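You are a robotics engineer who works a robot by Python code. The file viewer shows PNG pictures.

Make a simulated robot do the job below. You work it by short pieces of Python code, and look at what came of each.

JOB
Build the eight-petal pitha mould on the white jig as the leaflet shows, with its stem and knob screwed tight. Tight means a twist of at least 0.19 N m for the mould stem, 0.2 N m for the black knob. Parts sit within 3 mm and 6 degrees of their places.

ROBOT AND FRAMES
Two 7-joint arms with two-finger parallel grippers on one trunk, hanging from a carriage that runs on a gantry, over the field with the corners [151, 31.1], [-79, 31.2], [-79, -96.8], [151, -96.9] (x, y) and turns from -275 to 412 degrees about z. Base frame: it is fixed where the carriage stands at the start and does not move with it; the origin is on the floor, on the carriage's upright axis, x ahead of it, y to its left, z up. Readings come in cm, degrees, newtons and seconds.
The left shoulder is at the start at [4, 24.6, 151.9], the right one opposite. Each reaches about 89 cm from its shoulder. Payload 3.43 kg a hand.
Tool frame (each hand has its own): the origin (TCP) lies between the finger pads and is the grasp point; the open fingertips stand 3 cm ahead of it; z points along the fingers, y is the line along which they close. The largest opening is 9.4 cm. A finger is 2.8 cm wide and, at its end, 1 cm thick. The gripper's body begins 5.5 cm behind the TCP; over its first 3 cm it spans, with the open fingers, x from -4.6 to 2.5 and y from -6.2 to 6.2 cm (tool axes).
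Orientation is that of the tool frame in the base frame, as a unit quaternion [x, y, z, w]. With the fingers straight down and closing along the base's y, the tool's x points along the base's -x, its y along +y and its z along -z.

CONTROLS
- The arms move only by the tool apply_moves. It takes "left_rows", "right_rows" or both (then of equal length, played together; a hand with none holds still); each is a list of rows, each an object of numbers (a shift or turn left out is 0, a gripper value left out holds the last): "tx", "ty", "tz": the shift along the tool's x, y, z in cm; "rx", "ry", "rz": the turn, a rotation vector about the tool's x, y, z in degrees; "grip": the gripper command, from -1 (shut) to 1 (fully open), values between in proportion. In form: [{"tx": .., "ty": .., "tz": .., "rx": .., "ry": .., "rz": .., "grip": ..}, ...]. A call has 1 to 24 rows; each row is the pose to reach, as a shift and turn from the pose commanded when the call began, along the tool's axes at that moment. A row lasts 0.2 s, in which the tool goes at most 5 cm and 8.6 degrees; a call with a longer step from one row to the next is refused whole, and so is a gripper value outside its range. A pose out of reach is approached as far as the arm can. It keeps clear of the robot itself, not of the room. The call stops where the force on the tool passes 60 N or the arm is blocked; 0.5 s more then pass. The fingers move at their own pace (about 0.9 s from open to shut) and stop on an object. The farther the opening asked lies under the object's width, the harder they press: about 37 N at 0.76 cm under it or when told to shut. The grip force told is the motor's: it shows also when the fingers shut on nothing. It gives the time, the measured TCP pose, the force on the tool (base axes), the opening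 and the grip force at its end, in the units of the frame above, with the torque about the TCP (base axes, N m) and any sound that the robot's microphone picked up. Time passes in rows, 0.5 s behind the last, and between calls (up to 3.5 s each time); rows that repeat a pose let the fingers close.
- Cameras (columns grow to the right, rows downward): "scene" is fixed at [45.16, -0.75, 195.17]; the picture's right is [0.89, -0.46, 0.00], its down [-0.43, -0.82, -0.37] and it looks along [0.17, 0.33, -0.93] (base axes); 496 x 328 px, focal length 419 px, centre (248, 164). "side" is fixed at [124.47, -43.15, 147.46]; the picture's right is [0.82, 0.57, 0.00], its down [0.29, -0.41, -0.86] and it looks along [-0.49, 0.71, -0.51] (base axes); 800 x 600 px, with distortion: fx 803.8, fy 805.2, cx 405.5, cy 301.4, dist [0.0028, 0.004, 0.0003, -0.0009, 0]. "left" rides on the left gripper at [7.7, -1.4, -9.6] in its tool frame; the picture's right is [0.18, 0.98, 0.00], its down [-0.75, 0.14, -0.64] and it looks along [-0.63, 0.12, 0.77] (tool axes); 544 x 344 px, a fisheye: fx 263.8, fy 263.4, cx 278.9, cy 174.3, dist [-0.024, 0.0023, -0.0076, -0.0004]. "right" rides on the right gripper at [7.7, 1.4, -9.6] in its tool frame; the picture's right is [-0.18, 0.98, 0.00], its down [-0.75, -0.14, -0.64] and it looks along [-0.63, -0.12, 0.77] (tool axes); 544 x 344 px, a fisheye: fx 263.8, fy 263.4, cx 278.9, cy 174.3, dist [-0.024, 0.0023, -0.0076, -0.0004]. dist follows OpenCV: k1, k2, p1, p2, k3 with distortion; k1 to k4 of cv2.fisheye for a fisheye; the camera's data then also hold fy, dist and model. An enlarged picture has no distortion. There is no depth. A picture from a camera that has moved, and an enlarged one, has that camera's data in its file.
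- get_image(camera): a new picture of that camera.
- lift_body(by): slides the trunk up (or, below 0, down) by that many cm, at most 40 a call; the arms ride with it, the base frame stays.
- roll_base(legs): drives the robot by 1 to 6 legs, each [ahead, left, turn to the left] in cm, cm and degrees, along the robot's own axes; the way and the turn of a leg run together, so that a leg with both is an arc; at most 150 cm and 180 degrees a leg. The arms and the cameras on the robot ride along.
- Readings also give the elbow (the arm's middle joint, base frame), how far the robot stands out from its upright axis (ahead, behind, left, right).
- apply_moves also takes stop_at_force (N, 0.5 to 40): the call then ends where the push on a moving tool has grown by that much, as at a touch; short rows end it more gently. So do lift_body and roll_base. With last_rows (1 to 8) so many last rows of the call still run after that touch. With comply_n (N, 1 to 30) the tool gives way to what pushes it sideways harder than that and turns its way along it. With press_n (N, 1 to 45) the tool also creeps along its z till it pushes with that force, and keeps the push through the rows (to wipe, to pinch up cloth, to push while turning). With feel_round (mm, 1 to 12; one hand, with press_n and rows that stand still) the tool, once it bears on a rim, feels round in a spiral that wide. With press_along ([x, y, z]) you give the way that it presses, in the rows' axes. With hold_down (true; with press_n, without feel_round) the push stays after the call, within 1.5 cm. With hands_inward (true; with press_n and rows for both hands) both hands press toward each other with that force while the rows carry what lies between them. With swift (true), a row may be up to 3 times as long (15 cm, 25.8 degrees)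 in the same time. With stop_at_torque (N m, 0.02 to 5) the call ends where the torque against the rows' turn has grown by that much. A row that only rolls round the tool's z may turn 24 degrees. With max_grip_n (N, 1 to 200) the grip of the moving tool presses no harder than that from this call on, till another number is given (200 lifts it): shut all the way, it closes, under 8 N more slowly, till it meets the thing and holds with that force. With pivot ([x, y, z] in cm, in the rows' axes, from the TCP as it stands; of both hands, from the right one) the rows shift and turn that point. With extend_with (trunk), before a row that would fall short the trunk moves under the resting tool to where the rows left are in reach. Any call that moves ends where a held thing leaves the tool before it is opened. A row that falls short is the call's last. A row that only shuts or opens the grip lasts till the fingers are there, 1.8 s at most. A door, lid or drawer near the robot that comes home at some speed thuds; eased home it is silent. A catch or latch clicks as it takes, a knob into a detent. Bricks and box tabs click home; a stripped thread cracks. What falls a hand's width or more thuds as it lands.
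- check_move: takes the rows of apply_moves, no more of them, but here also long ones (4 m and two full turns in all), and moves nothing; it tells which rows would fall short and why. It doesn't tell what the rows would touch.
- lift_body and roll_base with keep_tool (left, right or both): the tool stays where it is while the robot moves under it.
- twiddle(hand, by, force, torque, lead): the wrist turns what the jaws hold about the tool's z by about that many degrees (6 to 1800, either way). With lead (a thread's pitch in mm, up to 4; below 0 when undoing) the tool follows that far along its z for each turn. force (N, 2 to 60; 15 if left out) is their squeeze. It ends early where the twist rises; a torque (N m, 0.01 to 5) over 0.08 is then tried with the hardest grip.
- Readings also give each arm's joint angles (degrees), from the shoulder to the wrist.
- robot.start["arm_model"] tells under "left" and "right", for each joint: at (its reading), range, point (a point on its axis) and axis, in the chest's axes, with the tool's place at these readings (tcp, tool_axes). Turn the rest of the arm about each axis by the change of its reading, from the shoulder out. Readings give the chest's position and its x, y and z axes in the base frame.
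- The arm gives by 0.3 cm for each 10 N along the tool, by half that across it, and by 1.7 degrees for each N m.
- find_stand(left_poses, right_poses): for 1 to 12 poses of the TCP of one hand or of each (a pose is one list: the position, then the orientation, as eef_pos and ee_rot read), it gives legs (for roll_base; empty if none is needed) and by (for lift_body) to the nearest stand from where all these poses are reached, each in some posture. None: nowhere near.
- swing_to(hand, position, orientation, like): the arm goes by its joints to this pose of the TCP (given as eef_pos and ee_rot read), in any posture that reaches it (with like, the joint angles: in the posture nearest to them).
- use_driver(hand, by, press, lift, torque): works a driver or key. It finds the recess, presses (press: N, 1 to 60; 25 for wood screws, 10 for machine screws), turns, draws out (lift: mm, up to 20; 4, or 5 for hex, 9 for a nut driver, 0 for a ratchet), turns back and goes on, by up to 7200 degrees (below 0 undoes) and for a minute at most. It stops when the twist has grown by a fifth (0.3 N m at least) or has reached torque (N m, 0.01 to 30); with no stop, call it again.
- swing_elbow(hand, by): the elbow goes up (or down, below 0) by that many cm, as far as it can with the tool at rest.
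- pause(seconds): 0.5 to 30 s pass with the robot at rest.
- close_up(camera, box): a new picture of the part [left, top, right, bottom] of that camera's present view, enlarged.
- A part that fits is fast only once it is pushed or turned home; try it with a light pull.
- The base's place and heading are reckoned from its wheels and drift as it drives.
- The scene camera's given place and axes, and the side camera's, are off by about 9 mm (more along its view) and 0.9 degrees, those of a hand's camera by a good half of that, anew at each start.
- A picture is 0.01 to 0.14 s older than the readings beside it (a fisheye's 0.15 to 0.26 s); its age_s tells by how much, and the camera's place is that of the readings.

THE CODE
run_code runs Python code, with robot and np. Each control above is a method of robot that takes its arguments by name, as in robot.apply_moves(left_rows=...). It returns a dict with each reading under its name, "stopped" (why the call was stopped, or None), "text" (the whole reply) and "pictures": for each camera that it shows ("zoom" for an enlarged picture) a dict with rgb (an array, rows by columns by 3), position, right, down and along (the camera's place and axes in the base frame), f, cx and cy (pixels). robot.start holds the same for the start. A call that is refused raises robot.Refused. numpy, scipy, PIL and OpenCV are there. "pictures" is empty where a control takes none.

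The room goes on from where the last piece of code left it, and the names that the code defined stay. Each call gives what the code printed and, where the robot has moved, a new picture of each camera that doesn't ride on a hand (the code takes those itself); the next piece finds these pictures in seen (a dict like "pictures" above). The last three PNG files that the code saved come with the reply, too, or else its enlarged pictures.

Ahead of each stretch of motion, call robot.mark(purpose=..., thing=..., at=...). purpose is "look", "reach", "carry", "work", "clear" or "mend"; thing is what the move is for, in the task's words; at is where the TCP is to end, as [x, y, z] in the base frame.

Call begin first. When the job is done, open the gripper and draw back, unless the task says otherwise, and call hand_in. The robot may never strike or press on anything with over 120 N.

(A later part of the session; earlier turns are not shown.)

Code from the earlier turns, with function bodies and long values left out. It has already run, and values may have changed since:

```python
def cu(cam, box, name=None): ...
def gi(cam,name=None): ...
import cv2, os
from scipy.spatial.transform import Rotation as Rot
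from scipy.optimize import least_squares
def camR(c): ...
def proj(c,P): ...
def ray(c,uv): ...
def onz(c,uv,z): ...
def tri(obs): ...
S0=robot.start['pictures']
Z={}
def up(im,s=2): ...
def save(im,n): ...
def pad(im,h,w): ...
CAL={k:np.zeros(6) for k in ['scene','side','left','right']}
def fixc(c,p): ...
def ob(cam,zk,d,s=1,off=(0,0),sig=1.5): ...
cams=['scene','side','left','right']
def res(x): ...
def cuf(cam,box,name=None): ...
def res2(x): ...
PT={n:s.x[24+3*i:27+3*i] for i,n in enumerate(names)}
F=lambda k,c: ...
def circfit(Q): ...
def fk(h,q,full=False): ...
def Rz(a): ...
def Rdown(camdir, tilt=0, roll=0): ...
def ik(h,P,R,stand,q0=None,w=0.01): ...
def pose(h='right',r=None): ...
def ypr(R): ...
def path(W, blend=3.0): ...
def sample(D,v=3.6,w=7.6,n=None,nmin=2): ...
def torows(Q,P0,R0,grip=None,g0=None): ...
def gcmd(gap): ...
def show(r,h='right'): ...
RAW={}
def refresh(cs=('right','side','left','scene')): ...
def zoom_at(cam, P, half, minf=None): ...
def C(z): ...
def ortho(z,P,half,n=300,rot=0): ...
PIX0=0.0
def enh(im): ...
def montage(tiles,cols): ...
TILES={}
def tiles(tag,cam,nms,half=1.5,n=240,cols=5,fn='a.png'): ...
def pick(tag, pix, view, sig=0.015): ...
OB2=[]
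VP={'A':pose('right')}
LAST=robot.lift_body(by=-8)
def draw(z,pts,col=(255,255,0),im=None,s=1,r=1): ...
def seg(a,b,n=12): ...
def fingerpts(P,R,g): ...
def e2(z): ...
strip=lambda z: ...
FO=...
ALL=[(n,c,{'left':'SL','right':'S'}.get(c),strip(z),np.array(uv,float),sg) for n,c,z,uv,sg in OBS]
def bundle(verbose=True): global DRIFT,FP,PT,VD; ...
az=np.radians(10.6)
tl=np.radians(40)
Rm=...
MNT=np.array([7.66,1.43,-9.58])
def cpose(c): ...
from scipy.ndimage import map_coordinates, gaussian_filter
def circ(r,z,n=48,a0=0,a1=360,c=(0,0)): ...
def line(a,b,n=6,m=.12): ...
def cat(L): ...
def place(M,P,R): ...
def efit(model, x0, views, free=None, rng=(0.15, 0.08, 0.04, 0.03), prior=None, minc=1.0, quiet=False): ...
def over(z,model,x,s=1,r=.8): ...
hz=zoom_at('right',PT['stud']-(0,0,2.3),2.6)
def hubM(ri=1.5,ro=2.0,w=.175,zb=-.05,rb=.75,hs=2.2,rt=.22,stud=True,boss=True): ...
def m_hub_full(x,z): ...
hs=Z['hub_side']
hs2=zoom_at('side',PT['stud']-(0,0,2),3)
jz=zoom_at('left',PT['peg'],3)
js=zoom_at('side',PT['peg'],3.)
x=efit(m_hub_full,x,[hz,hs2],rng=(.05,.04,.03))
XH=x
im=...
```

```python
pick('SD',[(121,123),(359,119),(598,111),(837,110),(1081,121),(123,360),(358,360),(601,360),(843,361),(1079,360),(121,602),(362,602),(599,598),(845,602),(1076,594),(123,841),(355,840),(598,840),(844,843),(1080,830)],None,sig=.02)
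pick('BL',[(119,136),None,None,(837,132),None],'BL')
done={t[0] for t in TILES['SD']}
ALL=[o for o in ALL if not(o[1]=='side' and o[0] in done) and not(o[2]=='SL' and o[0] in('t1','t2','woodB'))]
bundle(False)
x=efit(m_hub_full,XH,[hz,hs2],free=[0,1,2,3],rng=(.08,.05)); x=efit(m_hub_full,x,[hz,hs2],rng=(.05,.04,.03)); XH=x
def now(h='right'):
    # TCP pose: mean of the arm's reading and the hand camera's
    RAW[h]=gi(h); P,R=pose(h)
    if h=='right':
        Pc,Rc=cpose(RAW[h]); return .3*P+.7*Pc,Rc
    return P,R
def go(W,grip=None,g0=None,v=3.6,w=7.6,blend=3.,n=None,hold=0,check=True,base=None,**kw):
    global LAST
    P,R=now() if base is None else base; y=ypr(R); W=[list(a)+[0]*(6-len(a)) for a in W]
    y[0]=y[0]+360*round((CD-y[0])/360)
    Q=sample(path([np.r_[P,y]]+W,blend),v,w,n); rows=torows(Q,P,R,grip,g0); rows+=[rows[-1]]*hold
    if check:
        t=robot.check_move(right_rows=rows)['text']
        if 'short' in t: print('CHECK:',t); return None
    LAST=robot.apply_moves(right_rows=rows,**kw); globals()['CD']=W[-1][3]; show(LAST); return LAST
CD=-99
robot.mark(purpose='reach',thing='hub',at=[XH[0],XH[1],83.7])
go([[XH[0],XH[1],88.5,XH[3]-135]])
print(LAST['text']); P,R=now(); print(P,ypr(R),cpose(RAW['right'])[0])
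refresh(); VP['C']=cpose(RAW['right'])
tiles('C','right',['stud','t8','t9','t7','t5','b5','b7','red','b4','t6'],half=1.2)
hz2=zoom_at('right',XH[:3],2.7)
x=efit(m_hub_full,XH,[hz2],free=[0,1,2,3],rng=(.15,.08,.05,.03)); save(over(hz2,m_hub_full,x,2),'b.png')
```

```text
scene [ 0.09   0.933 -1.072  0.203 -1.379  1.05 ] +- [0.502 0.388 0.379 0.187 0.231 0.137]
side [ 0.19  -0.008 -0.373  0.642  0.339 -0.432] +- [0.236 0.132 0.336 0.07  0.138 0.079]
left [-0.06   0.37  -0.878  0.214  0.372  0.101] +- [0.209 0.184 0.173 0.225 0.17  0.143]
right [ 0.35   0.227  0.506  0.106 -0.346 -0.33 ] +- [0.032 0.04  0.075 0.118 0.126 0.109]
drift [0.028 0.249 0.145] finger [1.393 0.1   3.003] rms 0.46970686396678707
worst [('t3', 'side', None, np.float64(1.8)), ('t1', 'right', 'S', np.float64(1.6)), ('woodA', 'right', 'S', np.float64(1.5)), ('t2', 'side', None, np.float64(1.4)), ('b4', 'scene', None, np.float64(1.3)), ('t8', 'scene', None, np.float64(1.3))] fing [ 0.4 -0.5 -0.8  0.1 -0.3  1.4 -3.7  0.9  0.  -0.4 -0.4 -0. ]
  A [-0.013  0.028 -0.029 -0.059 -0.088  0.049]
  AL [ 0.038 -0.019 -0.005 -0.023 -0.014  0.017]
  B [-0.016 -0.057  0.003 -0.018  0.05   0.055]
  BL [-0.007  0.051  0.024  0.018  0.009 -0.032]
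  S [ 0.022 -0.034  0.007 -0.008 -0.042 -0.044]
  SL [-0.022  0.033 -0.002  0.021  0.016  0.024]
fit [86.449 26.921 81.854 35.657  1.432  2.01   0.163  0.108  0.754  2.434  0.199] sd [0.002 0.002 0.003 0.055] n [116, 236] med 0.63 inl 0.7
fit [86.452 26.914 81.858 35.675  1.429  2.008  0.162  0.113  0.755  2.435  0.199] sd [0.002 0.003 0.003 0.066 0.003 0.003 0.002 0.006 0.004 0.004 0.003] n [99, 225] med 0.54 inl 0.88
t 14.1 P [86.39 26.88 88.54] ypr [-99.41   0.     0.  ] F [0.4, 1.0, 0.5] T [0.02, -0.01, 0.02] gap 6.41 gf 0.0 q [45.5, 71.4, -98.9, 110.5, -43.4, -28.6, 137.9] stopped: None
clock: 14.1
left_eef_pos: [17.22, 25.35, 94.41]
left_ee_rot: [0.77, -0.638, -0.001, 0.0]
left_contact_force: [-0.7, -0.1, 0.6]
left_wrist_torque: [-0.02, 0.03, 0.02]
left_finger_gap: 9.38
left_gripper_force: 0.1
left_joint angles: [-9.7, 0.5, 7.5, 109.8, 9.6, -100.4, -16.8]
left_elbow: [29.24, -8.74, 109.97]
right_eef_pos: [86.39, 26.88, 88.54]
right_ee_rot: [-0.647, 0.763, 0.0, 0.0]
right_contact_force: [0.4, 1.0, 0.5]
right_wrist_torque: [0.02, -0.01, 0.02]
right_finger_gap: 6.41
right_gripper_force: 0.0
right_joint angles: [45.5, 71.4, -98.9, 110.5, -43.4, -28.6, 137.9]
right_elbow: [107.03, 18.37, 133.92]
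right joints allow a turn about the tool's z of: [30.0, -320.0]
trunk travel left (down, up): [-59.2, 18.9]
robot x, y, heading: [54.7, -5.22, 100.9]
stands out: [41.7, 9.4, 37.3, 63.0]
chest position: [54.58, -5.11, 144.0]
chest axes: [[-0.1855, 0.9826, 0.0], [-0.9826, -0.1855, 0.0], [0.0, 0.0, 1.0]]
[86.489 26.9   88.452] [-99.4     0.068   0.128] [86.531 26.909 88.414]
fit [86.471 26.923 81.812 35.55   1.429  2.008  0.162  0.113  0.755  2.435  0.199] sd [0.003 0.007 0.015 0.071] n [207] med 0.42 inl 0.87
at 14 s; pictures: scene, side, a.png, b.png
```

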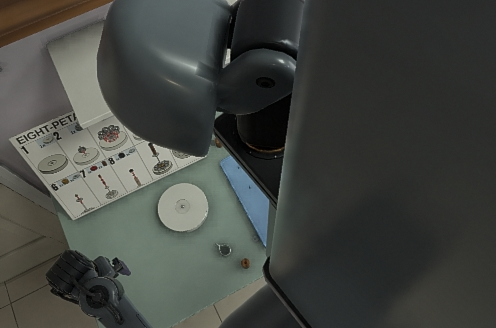

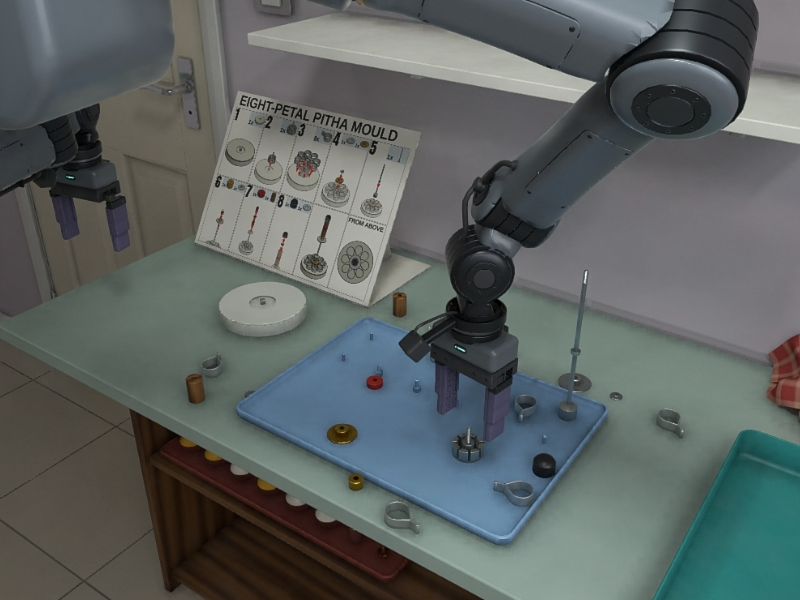

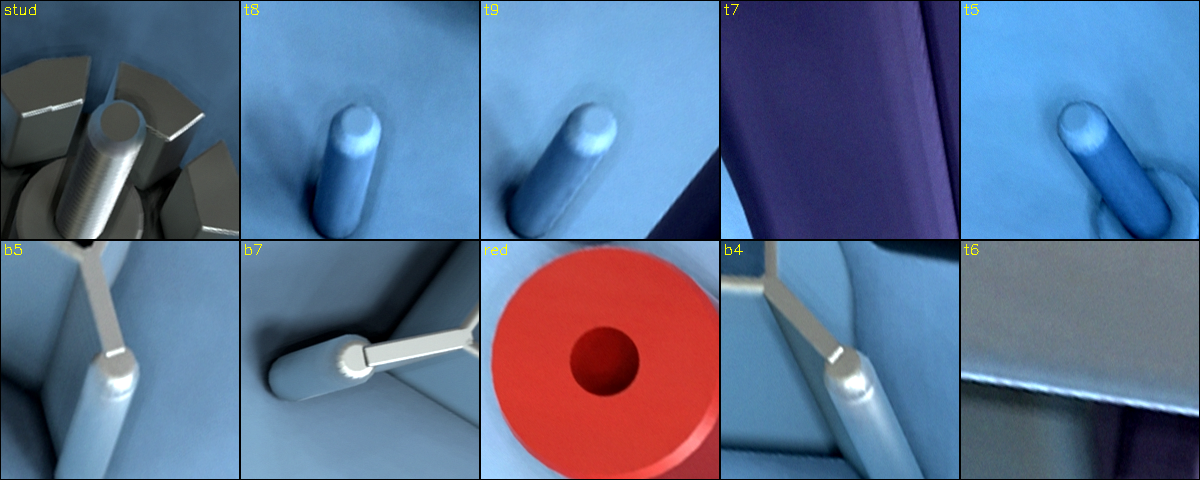

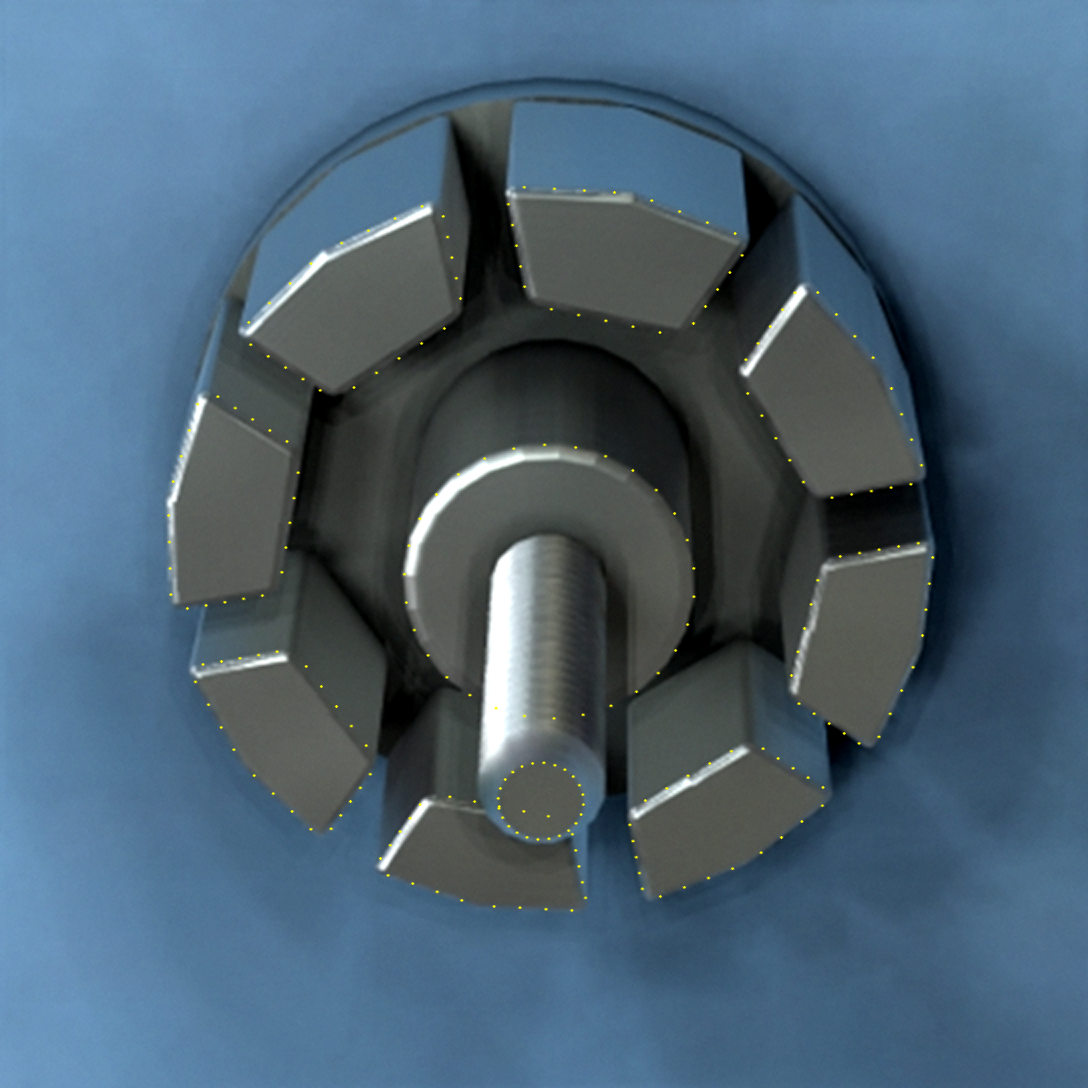

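```python
pick('C',[(119,122),(356,121),(595,121),None,(1077,119),(116,362),(355,358),(604,360),(842,360),None],'C')
HUB=XH[4:].copy(); HUB[0]=1.45
def grab(W,gap=-1,hold=1,**kw):
    global LAST,CD
    P,R=now(); y=ypr(R); W=[list(a)+[0]*(6-len(a)) for a in W]; y[0]+=360*round((CD-y[0])/360)
    Q=sample(path([np.r_[P,y]]+W,1.5),2.0,7.); rows=torows(Q,P,R); rows+=[rows[-1]]*hold
    rows+=[dict(rows[-1],grip=float(gap))]*2
    t=robot.check_move(right_rows=rows)['text']
    if 'short' in t: print('CHECK:',t); return None
    LAST=robot.apply_moves(right_rows=rows,**kw); CD=W[-1][3]; show(LAST); return LAST
grab([[86.47,26.92,83.83,35.6-135]])
refresh(); P,R=now()
hz3=zoom_at('right',XH[:3],2.9); hs3=zoom_at('side',XH[:3],4)
def m_hub(x,z): return place(HM,x[:3],Rz(x[3]))
HM=hubM(*HUB)
x=efit(m_hub,[86.47,26.92,81.82,35.6],[hz3]); save(over(hz3,m_hub,x,2),'a.png'); save(draw(hs3,fingerpts(P,R,LAST['right_finger_gap'])),'b.png')
Pc,Rc=cpose(RAW['right']); print('hub in tool',Rc.T@(x[:3]-Pc),x[3]-ypr(Rc)[0],Pc)
ck=robot.check_move(right_rows=torows(sample(path([np.r_[P,ypr(R)],[86.47,26.9,89,-99.4,0,0],[45,36.7,90,-80.6,0,0],[40.8,37.7,87.5,-80.6,0,0]])),P,R)); print(ck)
```

```text
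t 16.7 P [86.34 26.93 83.87] ypr [-99.41  -0.06  -0.25] F [-0.4, 0.7, 1.4] T [0.02, 0.0, 0.0] gap 3.93 gf 37.1 q [42.9, 66.1, -101.8, 102.1, -36.3, -27.1, 134.3] stopped: None
fit [86.488 26.827 82.02  35.599] sd [0.004 0.007 0.011 0.085] n [206] med 0.47 inl 0.83
hub in tool [ 0.047 -0.001  1.825] 134.98625510286018 [86.502 26.872 83.845]
{'stopped': None, 'text': 'every row is in reach', 'every row is in reach': '', 'pictures': {}}
at 17 s; pictures: scene, side, a.png, b.png
```

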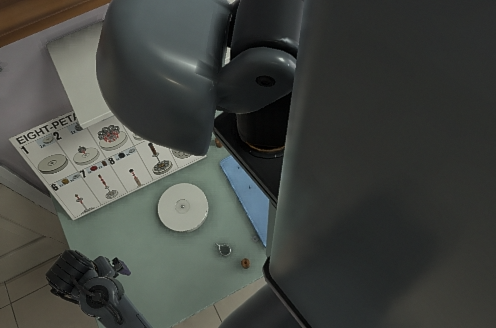

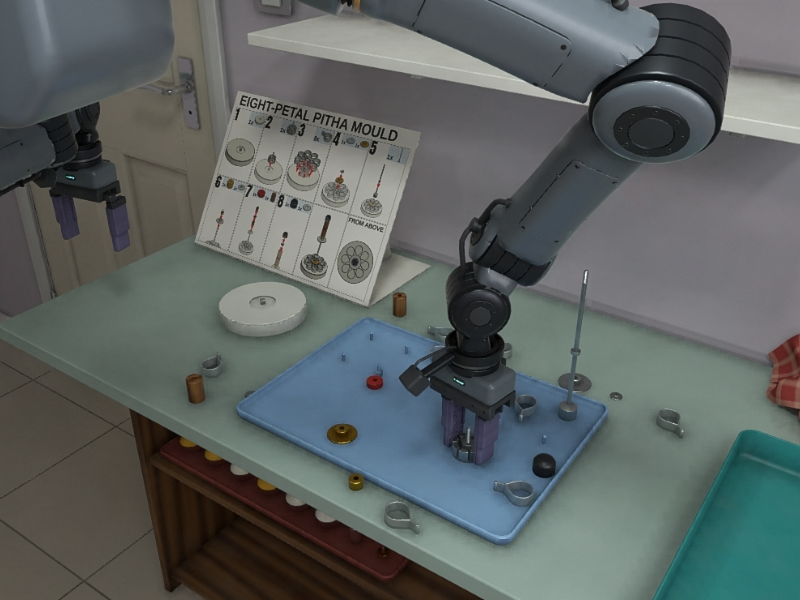

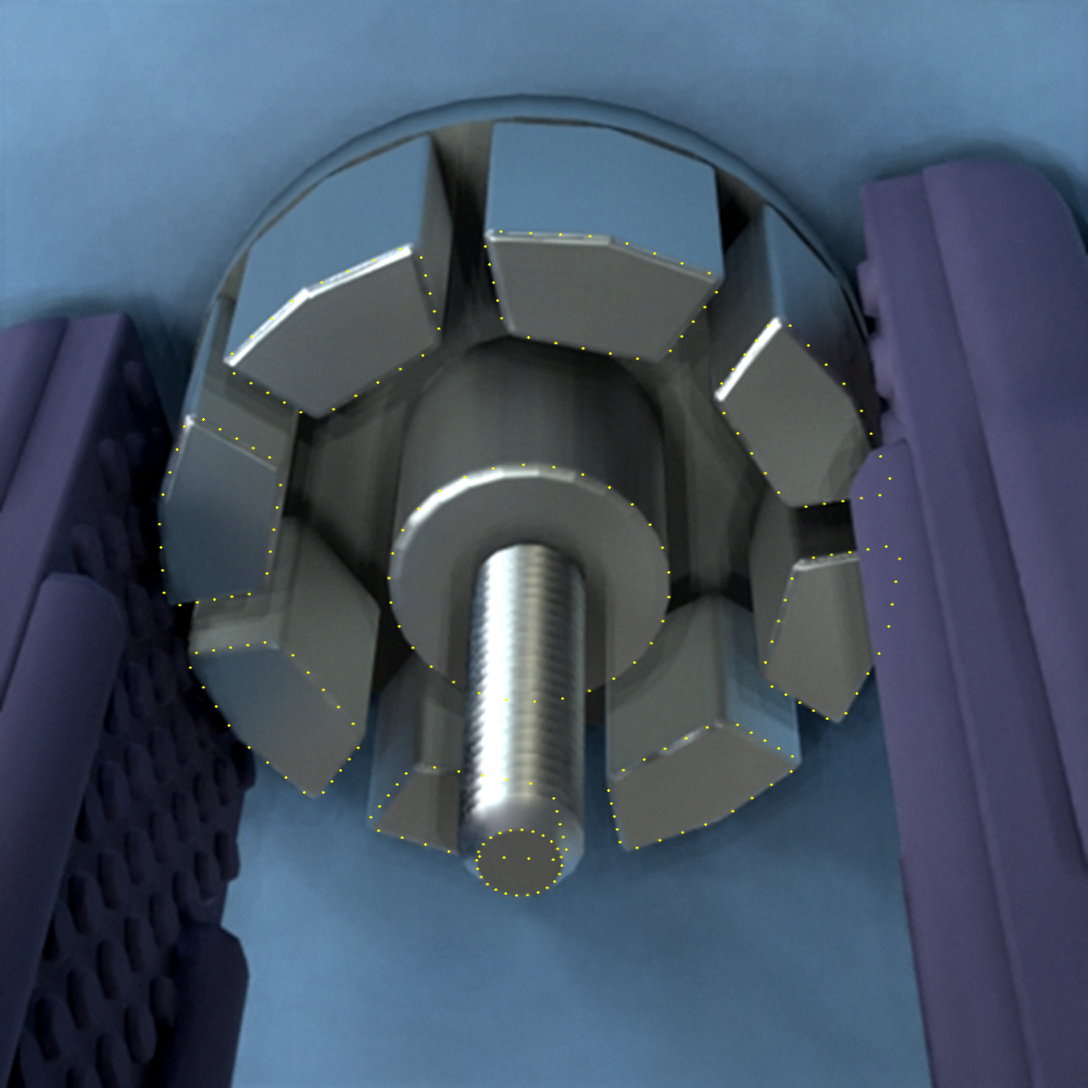

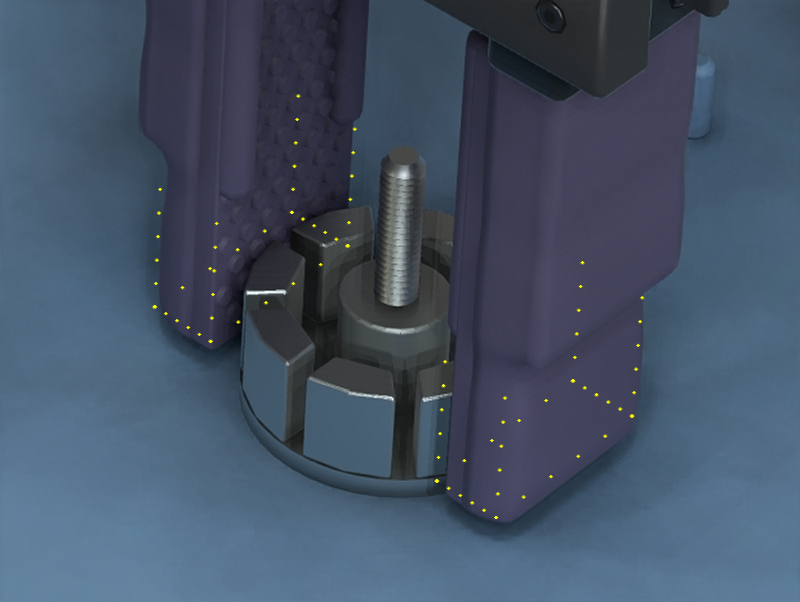

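```python
robot.mark(purpose='carry',thing='hub',at=[40.8,37.7,85.3])
go([[86.47,26.9,90,-99.4],[46,36.5,92,-81.5],[40.8,37.68,91.2,-81]])
print(LAST['right_elbow'],[l for l in LAST['text'].split('\n') if 'allow' in l])
refresh(); VP['D']=cpose(RAW['right'])
tiles('D','right',['peg','b1','woodB','t1','t2'],half=1.2)
jz=zoom_at('right',PT['peg']-(0,0,.6),7.5); save(up(enh(jz['rgb'])),'b.png')
```

```text
t 20.4 P [40.92 37.76 91.09] ypr [-81.24  -0.07   0.09] F [0.1, -0.2, -0.6] T [0.02, -0.01, 0.0] gap 3.93 gf 36.7 q [60.3, -4.9, -94.2, 54.2, -70.9, -22.9, 148.4] stopped: None
[66.89, 30.59, 127.0] ["right joints allow a turn about the tool's z of: [90.0, -360.0]"]
Traceback (most recent call last):
  File "code25", line 6, in <module>
    tiles('D','right',['peg','b1','woodB','t1','t2'],half=1.2)
    ~~~~~^^^^^^^^^^^^^^^^^^^^^^^^^^^^^^^^^^^^^^^^^^^^^^^^^^^^^
  File "code16", line 30, in tiles
    z=zoom_at(cam,PT[k],half*1.6); im=enh(ortho(z,PT[k],half,n)).copy()
  File "code16", line 12, in zoom_at
    z=cu(cam,np.round(box)); z['cam']=cam; return z
  File "code2", line 3, in cu
    r=robot.close_up(camera=cam, box=[int(b) for b in box]); z=r['pictures']['zoom']
Refused: -56 is not a number from 0 to 344
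at 20 s; pictures: scene, side, 173_zoom.png
```

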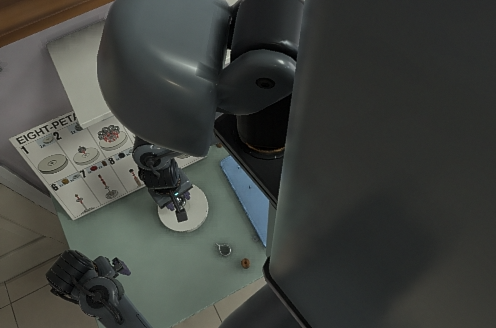

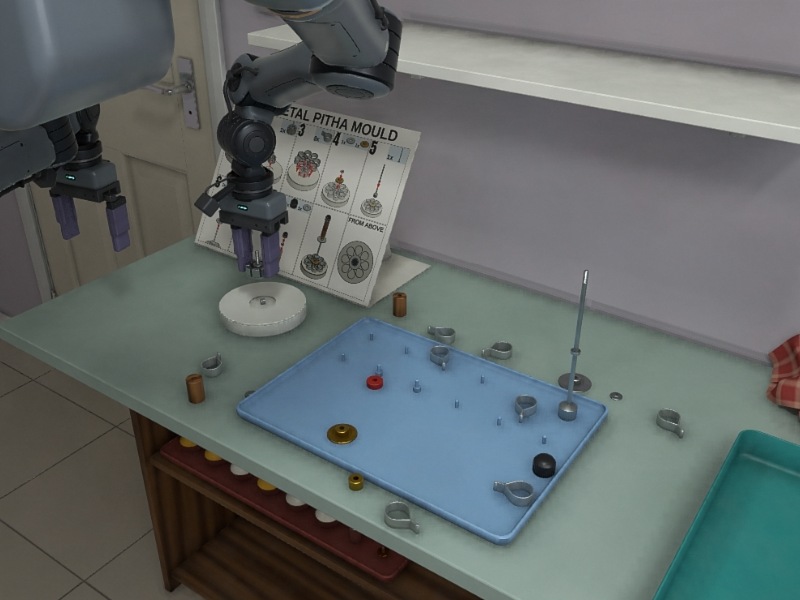

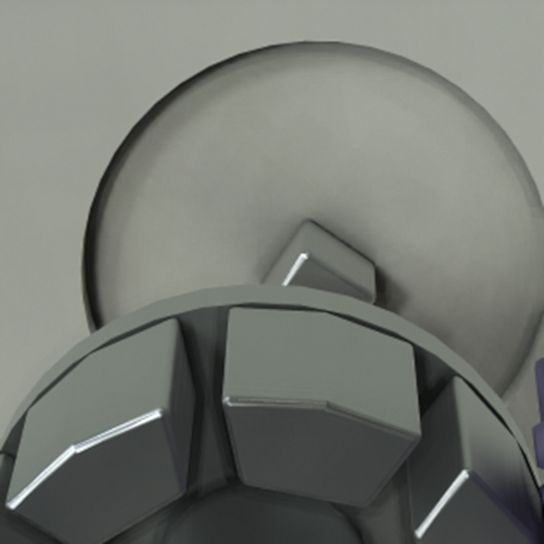

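```python
def tiles(tag,cam,nms,half=1.5,n=240,cols=5,fn='a.png'):
    T=[]; TILES[tag]=[]
    for k in nms:
        try: z=zoom_at(cam,PT[k],half*1.6); im=enh(ortho(z,PT[k],half,n)).copy()
        except Exception as e: z=None; im=np.zeros((n,n,3),np.uint8)
        cv2.putText(im,k,(3,14),0,.5,(255,255,0),1); cv2.rectangle(im,(0,0),(n-1,n-1),(0,0,0),1)
        T.append(im); TILES[tag].append((k,z,PT[k].copy(),half,n,cols))
    save(montage(T,cols),fn)
def sq(a,z): 
    c=[(a,a,z),(-a,a,z),(-a,-a,z),(a,-a,z)]; return cat([line(c[i],c[(i+1)%4],6,.2) for i in range(4)])
def m_jig(x,z):
    # x: centre of the top face, yaw, recess r, peg half side, peg height over the top face
    return place(cat([circ(x[4],0,60),sq(x[5],x[6])]),x[:3],Rz(x[3]))
js=zoom_at('side',PT['peg']-(0,0,.5),2.6); jl=zoom_at('left',PT['peg']-(0,0,.5),2.6); jr=zoom_at('right',PT['peg']-(0,0,.5),2.7)
x=np.r_[PT['peg']-(0,0,.45),54,2.1,.36,.45]
x=efit(m_jig,x,[js,jl],free=[0,1,2,3,6],rng=(.15,.1,.06)); x=efit(m_jig,x,[js,jl],rng=(.06,.04,.03)); XJ=x
xr=efit(m_jig,XJ,[jr],free=[0,1],rng=(.2,.1,.05,.03))
save(np.hstack([pad(over(js,m_jig,x),602,800),pad(over(jl,m_jig,x),602,544)]),'a.png')
Pc,Rc=cpose(RAW['right']); x0=np.r_[Pc+Rc@[.02,0,1.9],ypr(Rc)[0]+135]
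hz=zoom_at('right',x0[:3],2.9); hs=zoom_at('side',x0[:3],3.2); hl=zoom_at('left',x0[:3],3.2)
xh=efit(m_hub,x0,[hz]); print('hub in tool',Rc.T@(xh[:3]-Pc),Pc,ypr(Rc))
save(np.hstack([over(jr,m_jig,xr),over(hz,m_hub,xh)]),'b.png')
save(np.hstack([pad(over(hs,m_hub,xh),602,800),pad(over(hl,m_hub,xh),602,544)]),'c.png')
```

```text
fit [40.826 37.602 82.121 52.388  2.1    0.36   0.426] sd [0.005 0.006 0.005 2.361 0.007] n [66, 53] med 1.44 inl 0.5
fit [40.817 37.648 82.113 54.863  2.133  0.347  0.404] sd [0.005 0.006 0.004 1.705 0.004 0.005 0.008] n [61, 30] med 0.58 inl 0.82
fit [40.716 37.764 82.113 54.863  2.133  0.347  0.404] sd [0.007 0.007] n [26] med 0.66 inl 0.81
fit [40.813 37.717 89.213 53.675] sd [0.002 0.01  0.014 0.075] n [207] med 0.6 inl 0.84
hub in tool [ 0.033 -0.001  1.855] [40.804 37.752 91.068] [-81.364   0.11    0.106]
at 20 s; pictures: a.png, b.png, c.png
```

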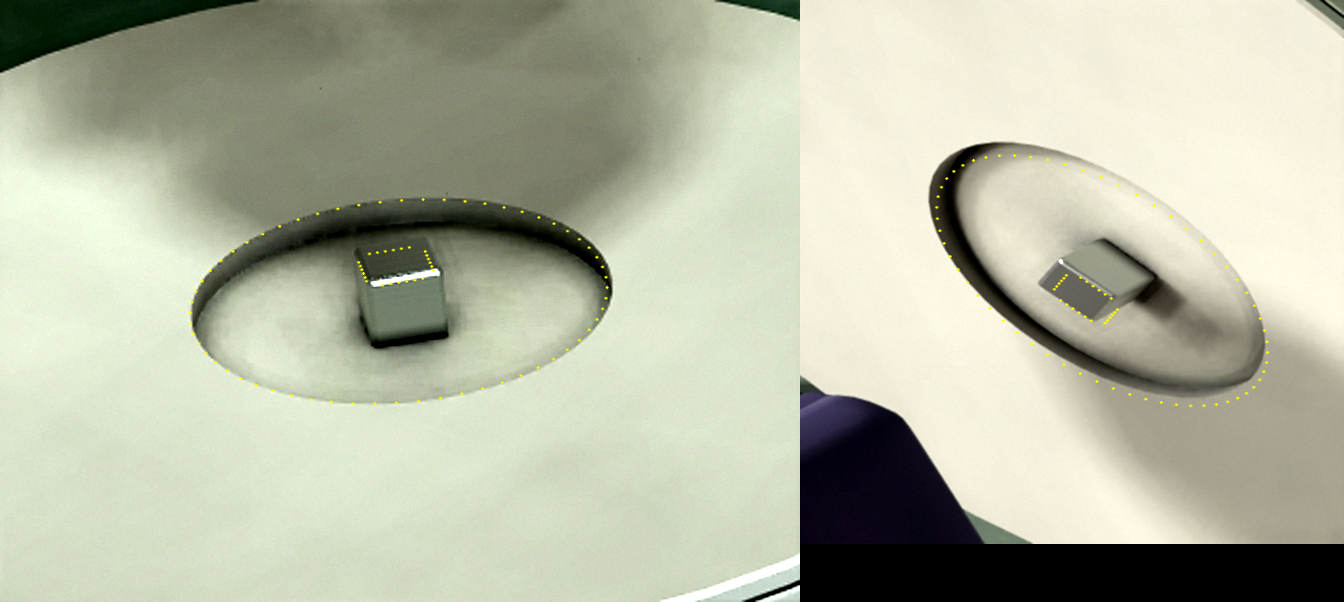

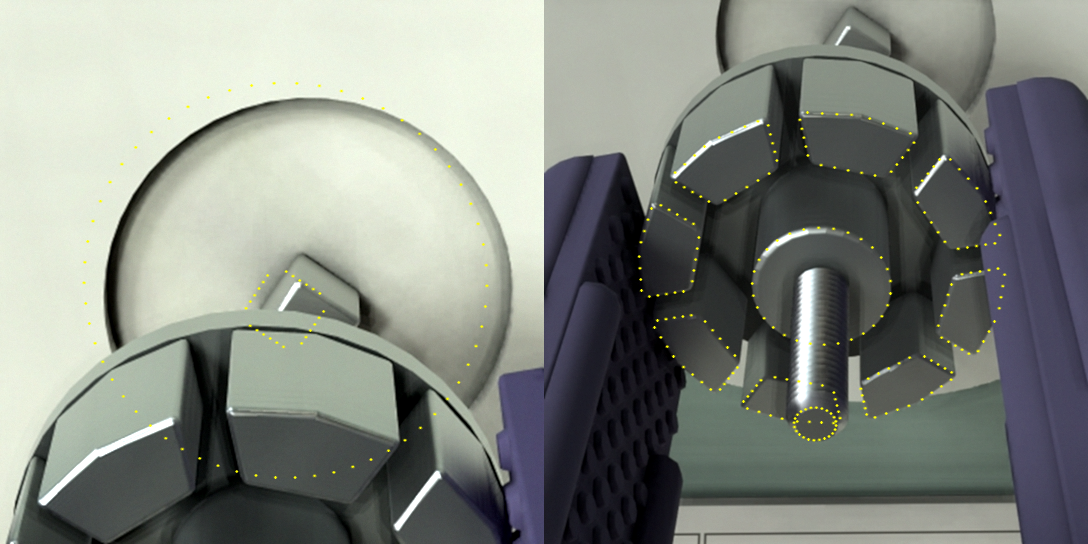

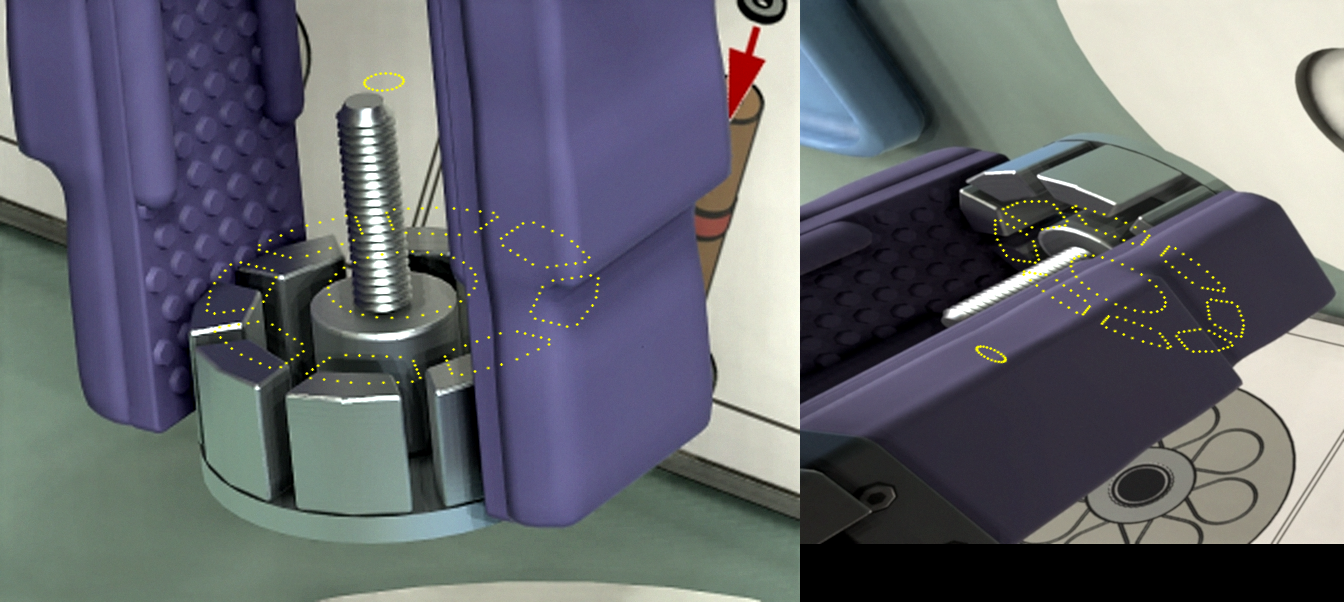

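```python
def addob(name,z,view,P,sig=.015):
    OB2.append((name,z['cam'],view,strip(z),proj(C(z),P)[0],sig/np.linalg.norm(np.array(P)-z['position'])*z['f']))
    if name not in PT: PT[name]=np.array(P,float)
def addpx(name,z,view,uv,sig=1.5): OB2.append((name,z['cam'],view,strip(z),np.array(uv,float),sig))
def m_rec(x,z): return place(circ(x[3],0,80),x[:3],np.eye(3))
def shift_to(z,P,uv): return onz(C(z),uv,P[2])
a=efit(m_rec,[*XJ[:3],2.13],[js],free=[0,1,3],rng=(.1,.05,.03)); addob('jig',js,None,a[:3])
p=onz(C(jl),(1097-800,268),XJ[2]); a=efit(m_rec,[*p,2.13],[jl],free=[0,1,3],rng=(.2,.1,.05,.03)); addob('jig',jl,'BL',a[:3]); i1=over(jl,m_rec,a)
p=onz(C(jr),(308,296),XJ[2]); a=efit(m_rec,[*p,2.13],[jr],free=[0,1,3],rng=(.2,.1,.05,.03)); addob('jig',jr,'D',a[:3]); i2=over(jr,m_rec,a)
addob('studD',hz,'D',xh[:3]+[0,0,2.435]); addpx('studD',hs,None,(364,101)); addpx('studD',hl,'BL',(951-800,317),2.5)
p=onz(C(hs),(364,101),xh[2]+2.435)-[0,0,2.435]; a=efit(m_hub,[*p,53.7],[hs],free=[0,1,3],rng=(.08,.05,.03)); i3=over(hs,m_hub,a)
addob('hubD',hz,'D',xh[:3]); addob('hubD',hs,None,a[:3])
tiles('D','right',['woodB','t1','t2','t3','red'],half=1.2)
save(np.hstack([i1,i2]),'b.png'); save(i3,'c.png')
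```

```text
fit [40.832 37.679 82.113  2.156] sd [0.003 0.003 0.002] n [80] med 0.14 inl 1.0
fit [40.839 37.464 82.113  2.153] sd [0.003 0.003 0.002] n [78] med 0.04 inl 1.0
fit [40.477 37.953 82.113  2.175] sd [0.003 0.004 0.003] n [59] med 0.35 inl 0.9
fit [40.956 37.277 89.213 53.875] sd [0.004 0.005 0.185] n [155] med 0.77 inl 0.77
at 20 s; pictures: a.png, b.png, c.png
```

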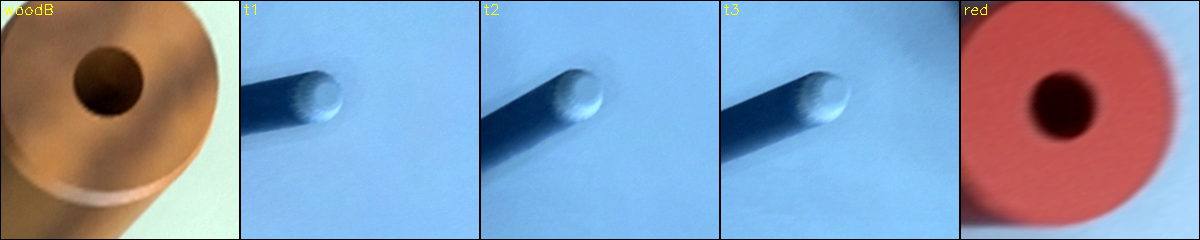

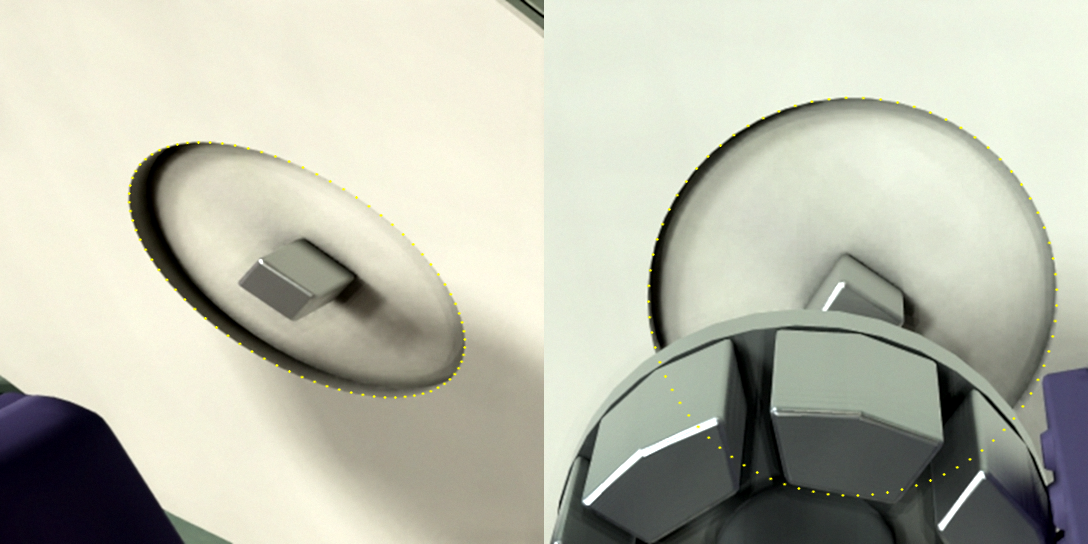

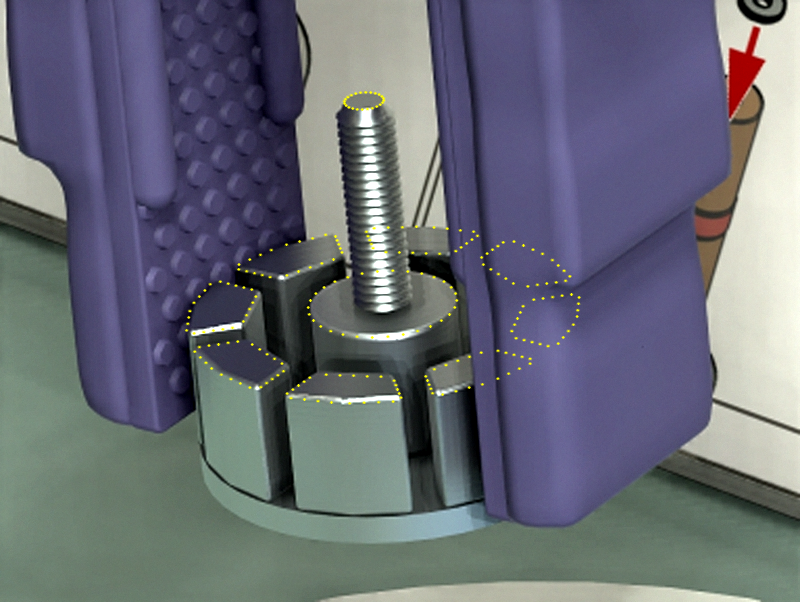

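```python
pick('D',[(108,80),(326,95),(584,91),(833,93),(1063,105)],'D',sig=.025)
import inspect
def bundle(verbose=True,vs_=(.15,.15)):
    global PT,VD,FP,DRIFT
    obs=ALL+OB2
    nm=sorted({o[0] for o in obs}); vs=sorted({o[2] for o in obs if o[2] and o[1] in('left','right')}|{f[1] for f in FO})
    ni={n:i for i,n in enumerate(nm)}; vi={v:i for i,v in enumerate(vs)}
    o1=24; o2=o1+6*len(vs); o3=o2+3*len(nm)
    Rn=np.array([camR(o[3]) for o in obs]); pos=np.array([o[3]['position'] for o in obs],float)
    dc=np.array([camR(o[3])@ray(o[3],o[4]) for o in obs]); sg=np.array([o[5]/o[3]['f'] for o in obs])
    ci=np.array([cams.index(o[1]) for o in obs]); pi=np.array([ni[o[0]] for o in obs])
    hv=np.array([vi[o[2]] if o[1] in('left','right') else -1 for o in obs]); st=np.array([o[2] in('S','SL') for o in obs])
    ctr=np.array([VP[o[2]][0] if o[1] in('left','right') else np.zeros(3) for o in obs])
    def rs(x):
        Cc=x[:24].reshape(4,6); V=np.vstack([x[o1:o2].reshape(-1,6),np.zeros(6)]); Pp=x[o2:o3].reshape(-1,3); dr=x[o3:o3+3]; fp=x[o3+3:o3+6]
        X=Pp[pi].copy(); X[st]=(X[st]-(60,30,0))@Rz(dr[2]).T+(60+dr[0],30+dr[1],0)
        v=V[hv]; X=Rot.from_rotvec(np.radians(v[:,3:])).inv().apply(X-ctr-v[:,:3])+ctr
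        q=np.einsum('nij,nj->ni',Rn,X-pos)-Cc[ci,:3]; q=Rot.from_rotvec(np.radians(Cc[ci,3:])).inv().apply(q)
        q/=np.linalg.norm(q,axis=1)[:,None]; r=[(np.cross(q,dc)/sg[:,None]).ravel()]
        for c,vw,z,uv,sx,sy,g,s_ in FO:
            P,R=VP[vw]; X=P+R@[sx*fp[0],sy*(g/2+fp[1]),fp[2]]
            if c!='right': d=V[vi[vw]]; X=P+d[:3]+Rot.from_rotvec(np.radians(d[3:])).apply(X-P)
            r.append((proj(fixc(z,Cc[cams.index(c)]),X)[0]-uv)/s_)
        r.append((Cc/np.array([[1,1,1.2,.8,.8,.8]]*2+[[.35,.35,.35,.4,.4,.4]]*2)).ravel())
        r.append((V[:-1]/np.repeat(vs_,3)).ravel()); r.append(dr/[1,1,1]); r.append((fp-[1.38,.05,3])/[.05,.05,.03])
        for grp in (['t1','t2','t3','t6','t7','t8','t9'],['washA','washB'],['woodA','woodB'],['b1','b2','b3','b6','b8'],['b4','b5','b7']):
            zs=Pp[[ni[g] for g in grp],2]; r.append((zs-zs.mean())/0.01)
        for a,b,d,s_ in REL: r.append((Pp[ni[a]]-Pp[ni[b]]-d)/s_)
        return np.concatenate(r)
    x0=np.concatenate([CAL[c] for c in cams]+[VD.get(v,np.zeros(6)) for v in vs]+[PT[n] for n in nm]+[DRIFT,FP])
    s=least_squares(rs,x0,loss='soft_l1',f_scale=2); x=s.x
    cov=np.linalg.inv(s.jac.T@s.jac); sd=np.sqrt(np.diag(cov))
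    for i,c in enumerate(cams): CAL[c]=x[6*i:6*i+6].copy(); print(c,CAL[c],'+-',sd[6*i:6*i+6])
    VD={v:x[o1+6*i:o1+6*i+6] for v,i in vi.items()}
    PT.update({n:x[o2+3*i:o2+3*i+3].copy() for n,i in ni.items()}); DRIFT=x[o3:o3+3]; FP=x[o3+3:]
    print('drift',DRIFT,'finger',FP,'rms',np.sqrt(np.mean(s.fun**2)))
    e=np.linalg.norm(s.fun[:3*len(obs)].reshape(-1,3),axis=1)
    print('worst',[(obs[i][0],obs[i][1],obs[i][2],float(round(e[i],1))) for i in np.argsort(-e)[:6]],'fing',s.fun[3*len(obs):3*len(obs)+2*len(FO)].round(1))
    for v in vs: print(' ',v,VD[v])
    if verbose:
        for n in nm: print(n,PT[n])
REL=[('peg','jig',np.array([0,0,.45]),np.array([.01,.01,.2])),('studD','hubD',np.array([0,0,2.435]),np.array([.02,.02,.03]))]
bundle()
```

```text
scene [-0.35   0.708 -1.377  0.108 -1.238  1.183] +- [0.482 0.382 0.36  0.178 0.221 0.125]
side [ 0.033 -0.075 -0.594  0.629  0.406 -0.307] +- [0.232 0.143 0.333 0.064 0.122 0.075]
left [ 0.055  0.489 -0.698  0.093  0.286  0.26 ] +- [0.193 0.182 0.192 0.21  0.175 0.153]
right [ 0.366  0.246  0.467  0.146 -0.414 -0.275] +- [0.029 0.038 0.07  0.11  0.112 0.097]
drift [0.349 0.313 0.18 ] finger [1.395 0.11  3.004] rms 0.5799376911293975
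worst [('t1', 'right', 'D', 3.2), ('hubD', 'right', 'D', 3.1), ('jig', 'left', 'BL', 3.0), ('peg', 'left', 'BL', 2.6), ('studD', 'left', 'BL', 2.3), ('jig', 'right', 'D', 2.0)] fing [ 0.5 -0.2 -0.6  0.1 -0.5  1.  -3.7  0.9 -0.1 -0.5 -0.2 -0.1]
  A [-0.054  0.071 -0.009 -0.112 -0.018  0.009]
  AL [ 0.086 -0.028 -0.005  0.017 -0.023  0.068]
  B [-0.068 -0.035 -0.009 -0.041  0.114  0.016]
  BL [-0.038  0.142  0.121 -0.032  0.058 -0.1  ]
  C [-0.055 -0.008  0.021 -0.092  0.007 -0.041]
  D [ 0.169 -0.106 -0.316  0.147 -0.203  0.149]
  S [ 0.09  -0.083  0.083  0.038 -0.072 -0.071]
  SL [-0.099  0.075  0.009  0.009  0.025  0.024]
b1 [44.354 24.206 80.971]
b2 [66.057 48.945 80.97 ]
b3 [76.562 47.935 80.971]
b4 [74.071 40.648 81.597]
b5 [89.119 36.221 81.597]
b6 [107.654  46.389  80.972]
b7 [92.676 22.869 81.599]
b8 [88.514 12.222 80.973]
bush [78.153 14.285 80.945]
cap [71.094 20.44  81.333]
guard [90.968 49.768 80.604]
hubD [40.952 37.286 89.337]
jig [40.679 37.766 82.103]
peg [40.671 37.784 82.618]
red [67.962 31.862 81.085]
stem [ 93.579  41.283 102.492]
stud [86.399 26.908 84.272]
studD [40.949 37.275 91.754]
t1 [60.362 34.228 81.411]
t2 [60.322 41.321 81.435]
t3 [66.986 41.322 81.433]
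t4 [66.985 34.256 82.068]
t5 [73.649 34.256 82.094]
t6 [80.234 41.335 81.426]
t7 [80.298 34.241 81.425]
t8 [86.933 34.236 81.423]
t9 [93.576 34.219 81.422]
washA [54.518 20.439 79.812]
washB [97.171 50.077 79.811]
woodA [48.996 15.445 83.109]
woodB [58.745 51.215 83.108]
at 20 s; pictures: none, as the robot has not moved
```

```python
print(jr['age_s'],jr['position'],hs['age_s'])
LAST=robot.pause(seconds=0.5); show(LAST)
refresh(); Pc,Rc=cpose(RAW['right']); print(Pc,ypr(Rc),RAW['right']['age_s'])
jr2=zoom_at('right',PT['peg']-(0,0,.5),2.7); hs_2=zoom_at('side',xh[:3],3.2); hl2=zoom_at('left',xh[:3],3.2)
for z in (jr,jr2):
    a=efit(m_rec,[40.6,37.8,82.11,2.16],[z],free=[0,1,3],rng=(.3,.2,.1,.05,.03))
for z in (hs,hs_2):
    a=efit(m_hub,[40.95,37.3,89.21,53.7],[z],free=[0,1,3],rng=(.2,.15,.08,.05,.03))
save(np.hstack([over(jr2,m_rec,[40.6,37.8,82.11,2.16]),over(jr,m_rec,[40.6,37.8,82.11,2.16])]),'a.png'); save(over(hs_2,m_hub,a),'b.png')
```

```text
0.22 [ 40.52  29.98 100.66] 0.052
t 20.9 P [40.97 37.77 91.11] ypr [-81.24  -0.07   0.09] F [-0.4, 0.4, -1.3] T [0.0, 0.0, 0.0] gap 3.93 gf 37.1 q [60.3, -4.8, -94.1, 54.4, -70.8, -23.0, 148.4] stopped: None
[40.846 37.762 91.086] [-81.341   0.046   0.086] 0.232
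fit [40.477 37.949 82.11   2.182] sd [0.003 0.005 0.003] n [55] med 0.28 inl 0.96
fit [40.974 37.872 82.11   2.189] sd [0.002 0.004 0.003] n [59] med 0.22 inl 0.95
fit [40.771 37.436 89.21  53.813] sd [0.004 0.004 0.159] n [172] med 0.83 inl 0.73
fit [40.764 37.483 89.21  53.964] sd [0.004 0.004 0.147] n [172] med 0.78 inl 0.77
at 21 s; pictures: scene, side, a.png, b.png
```

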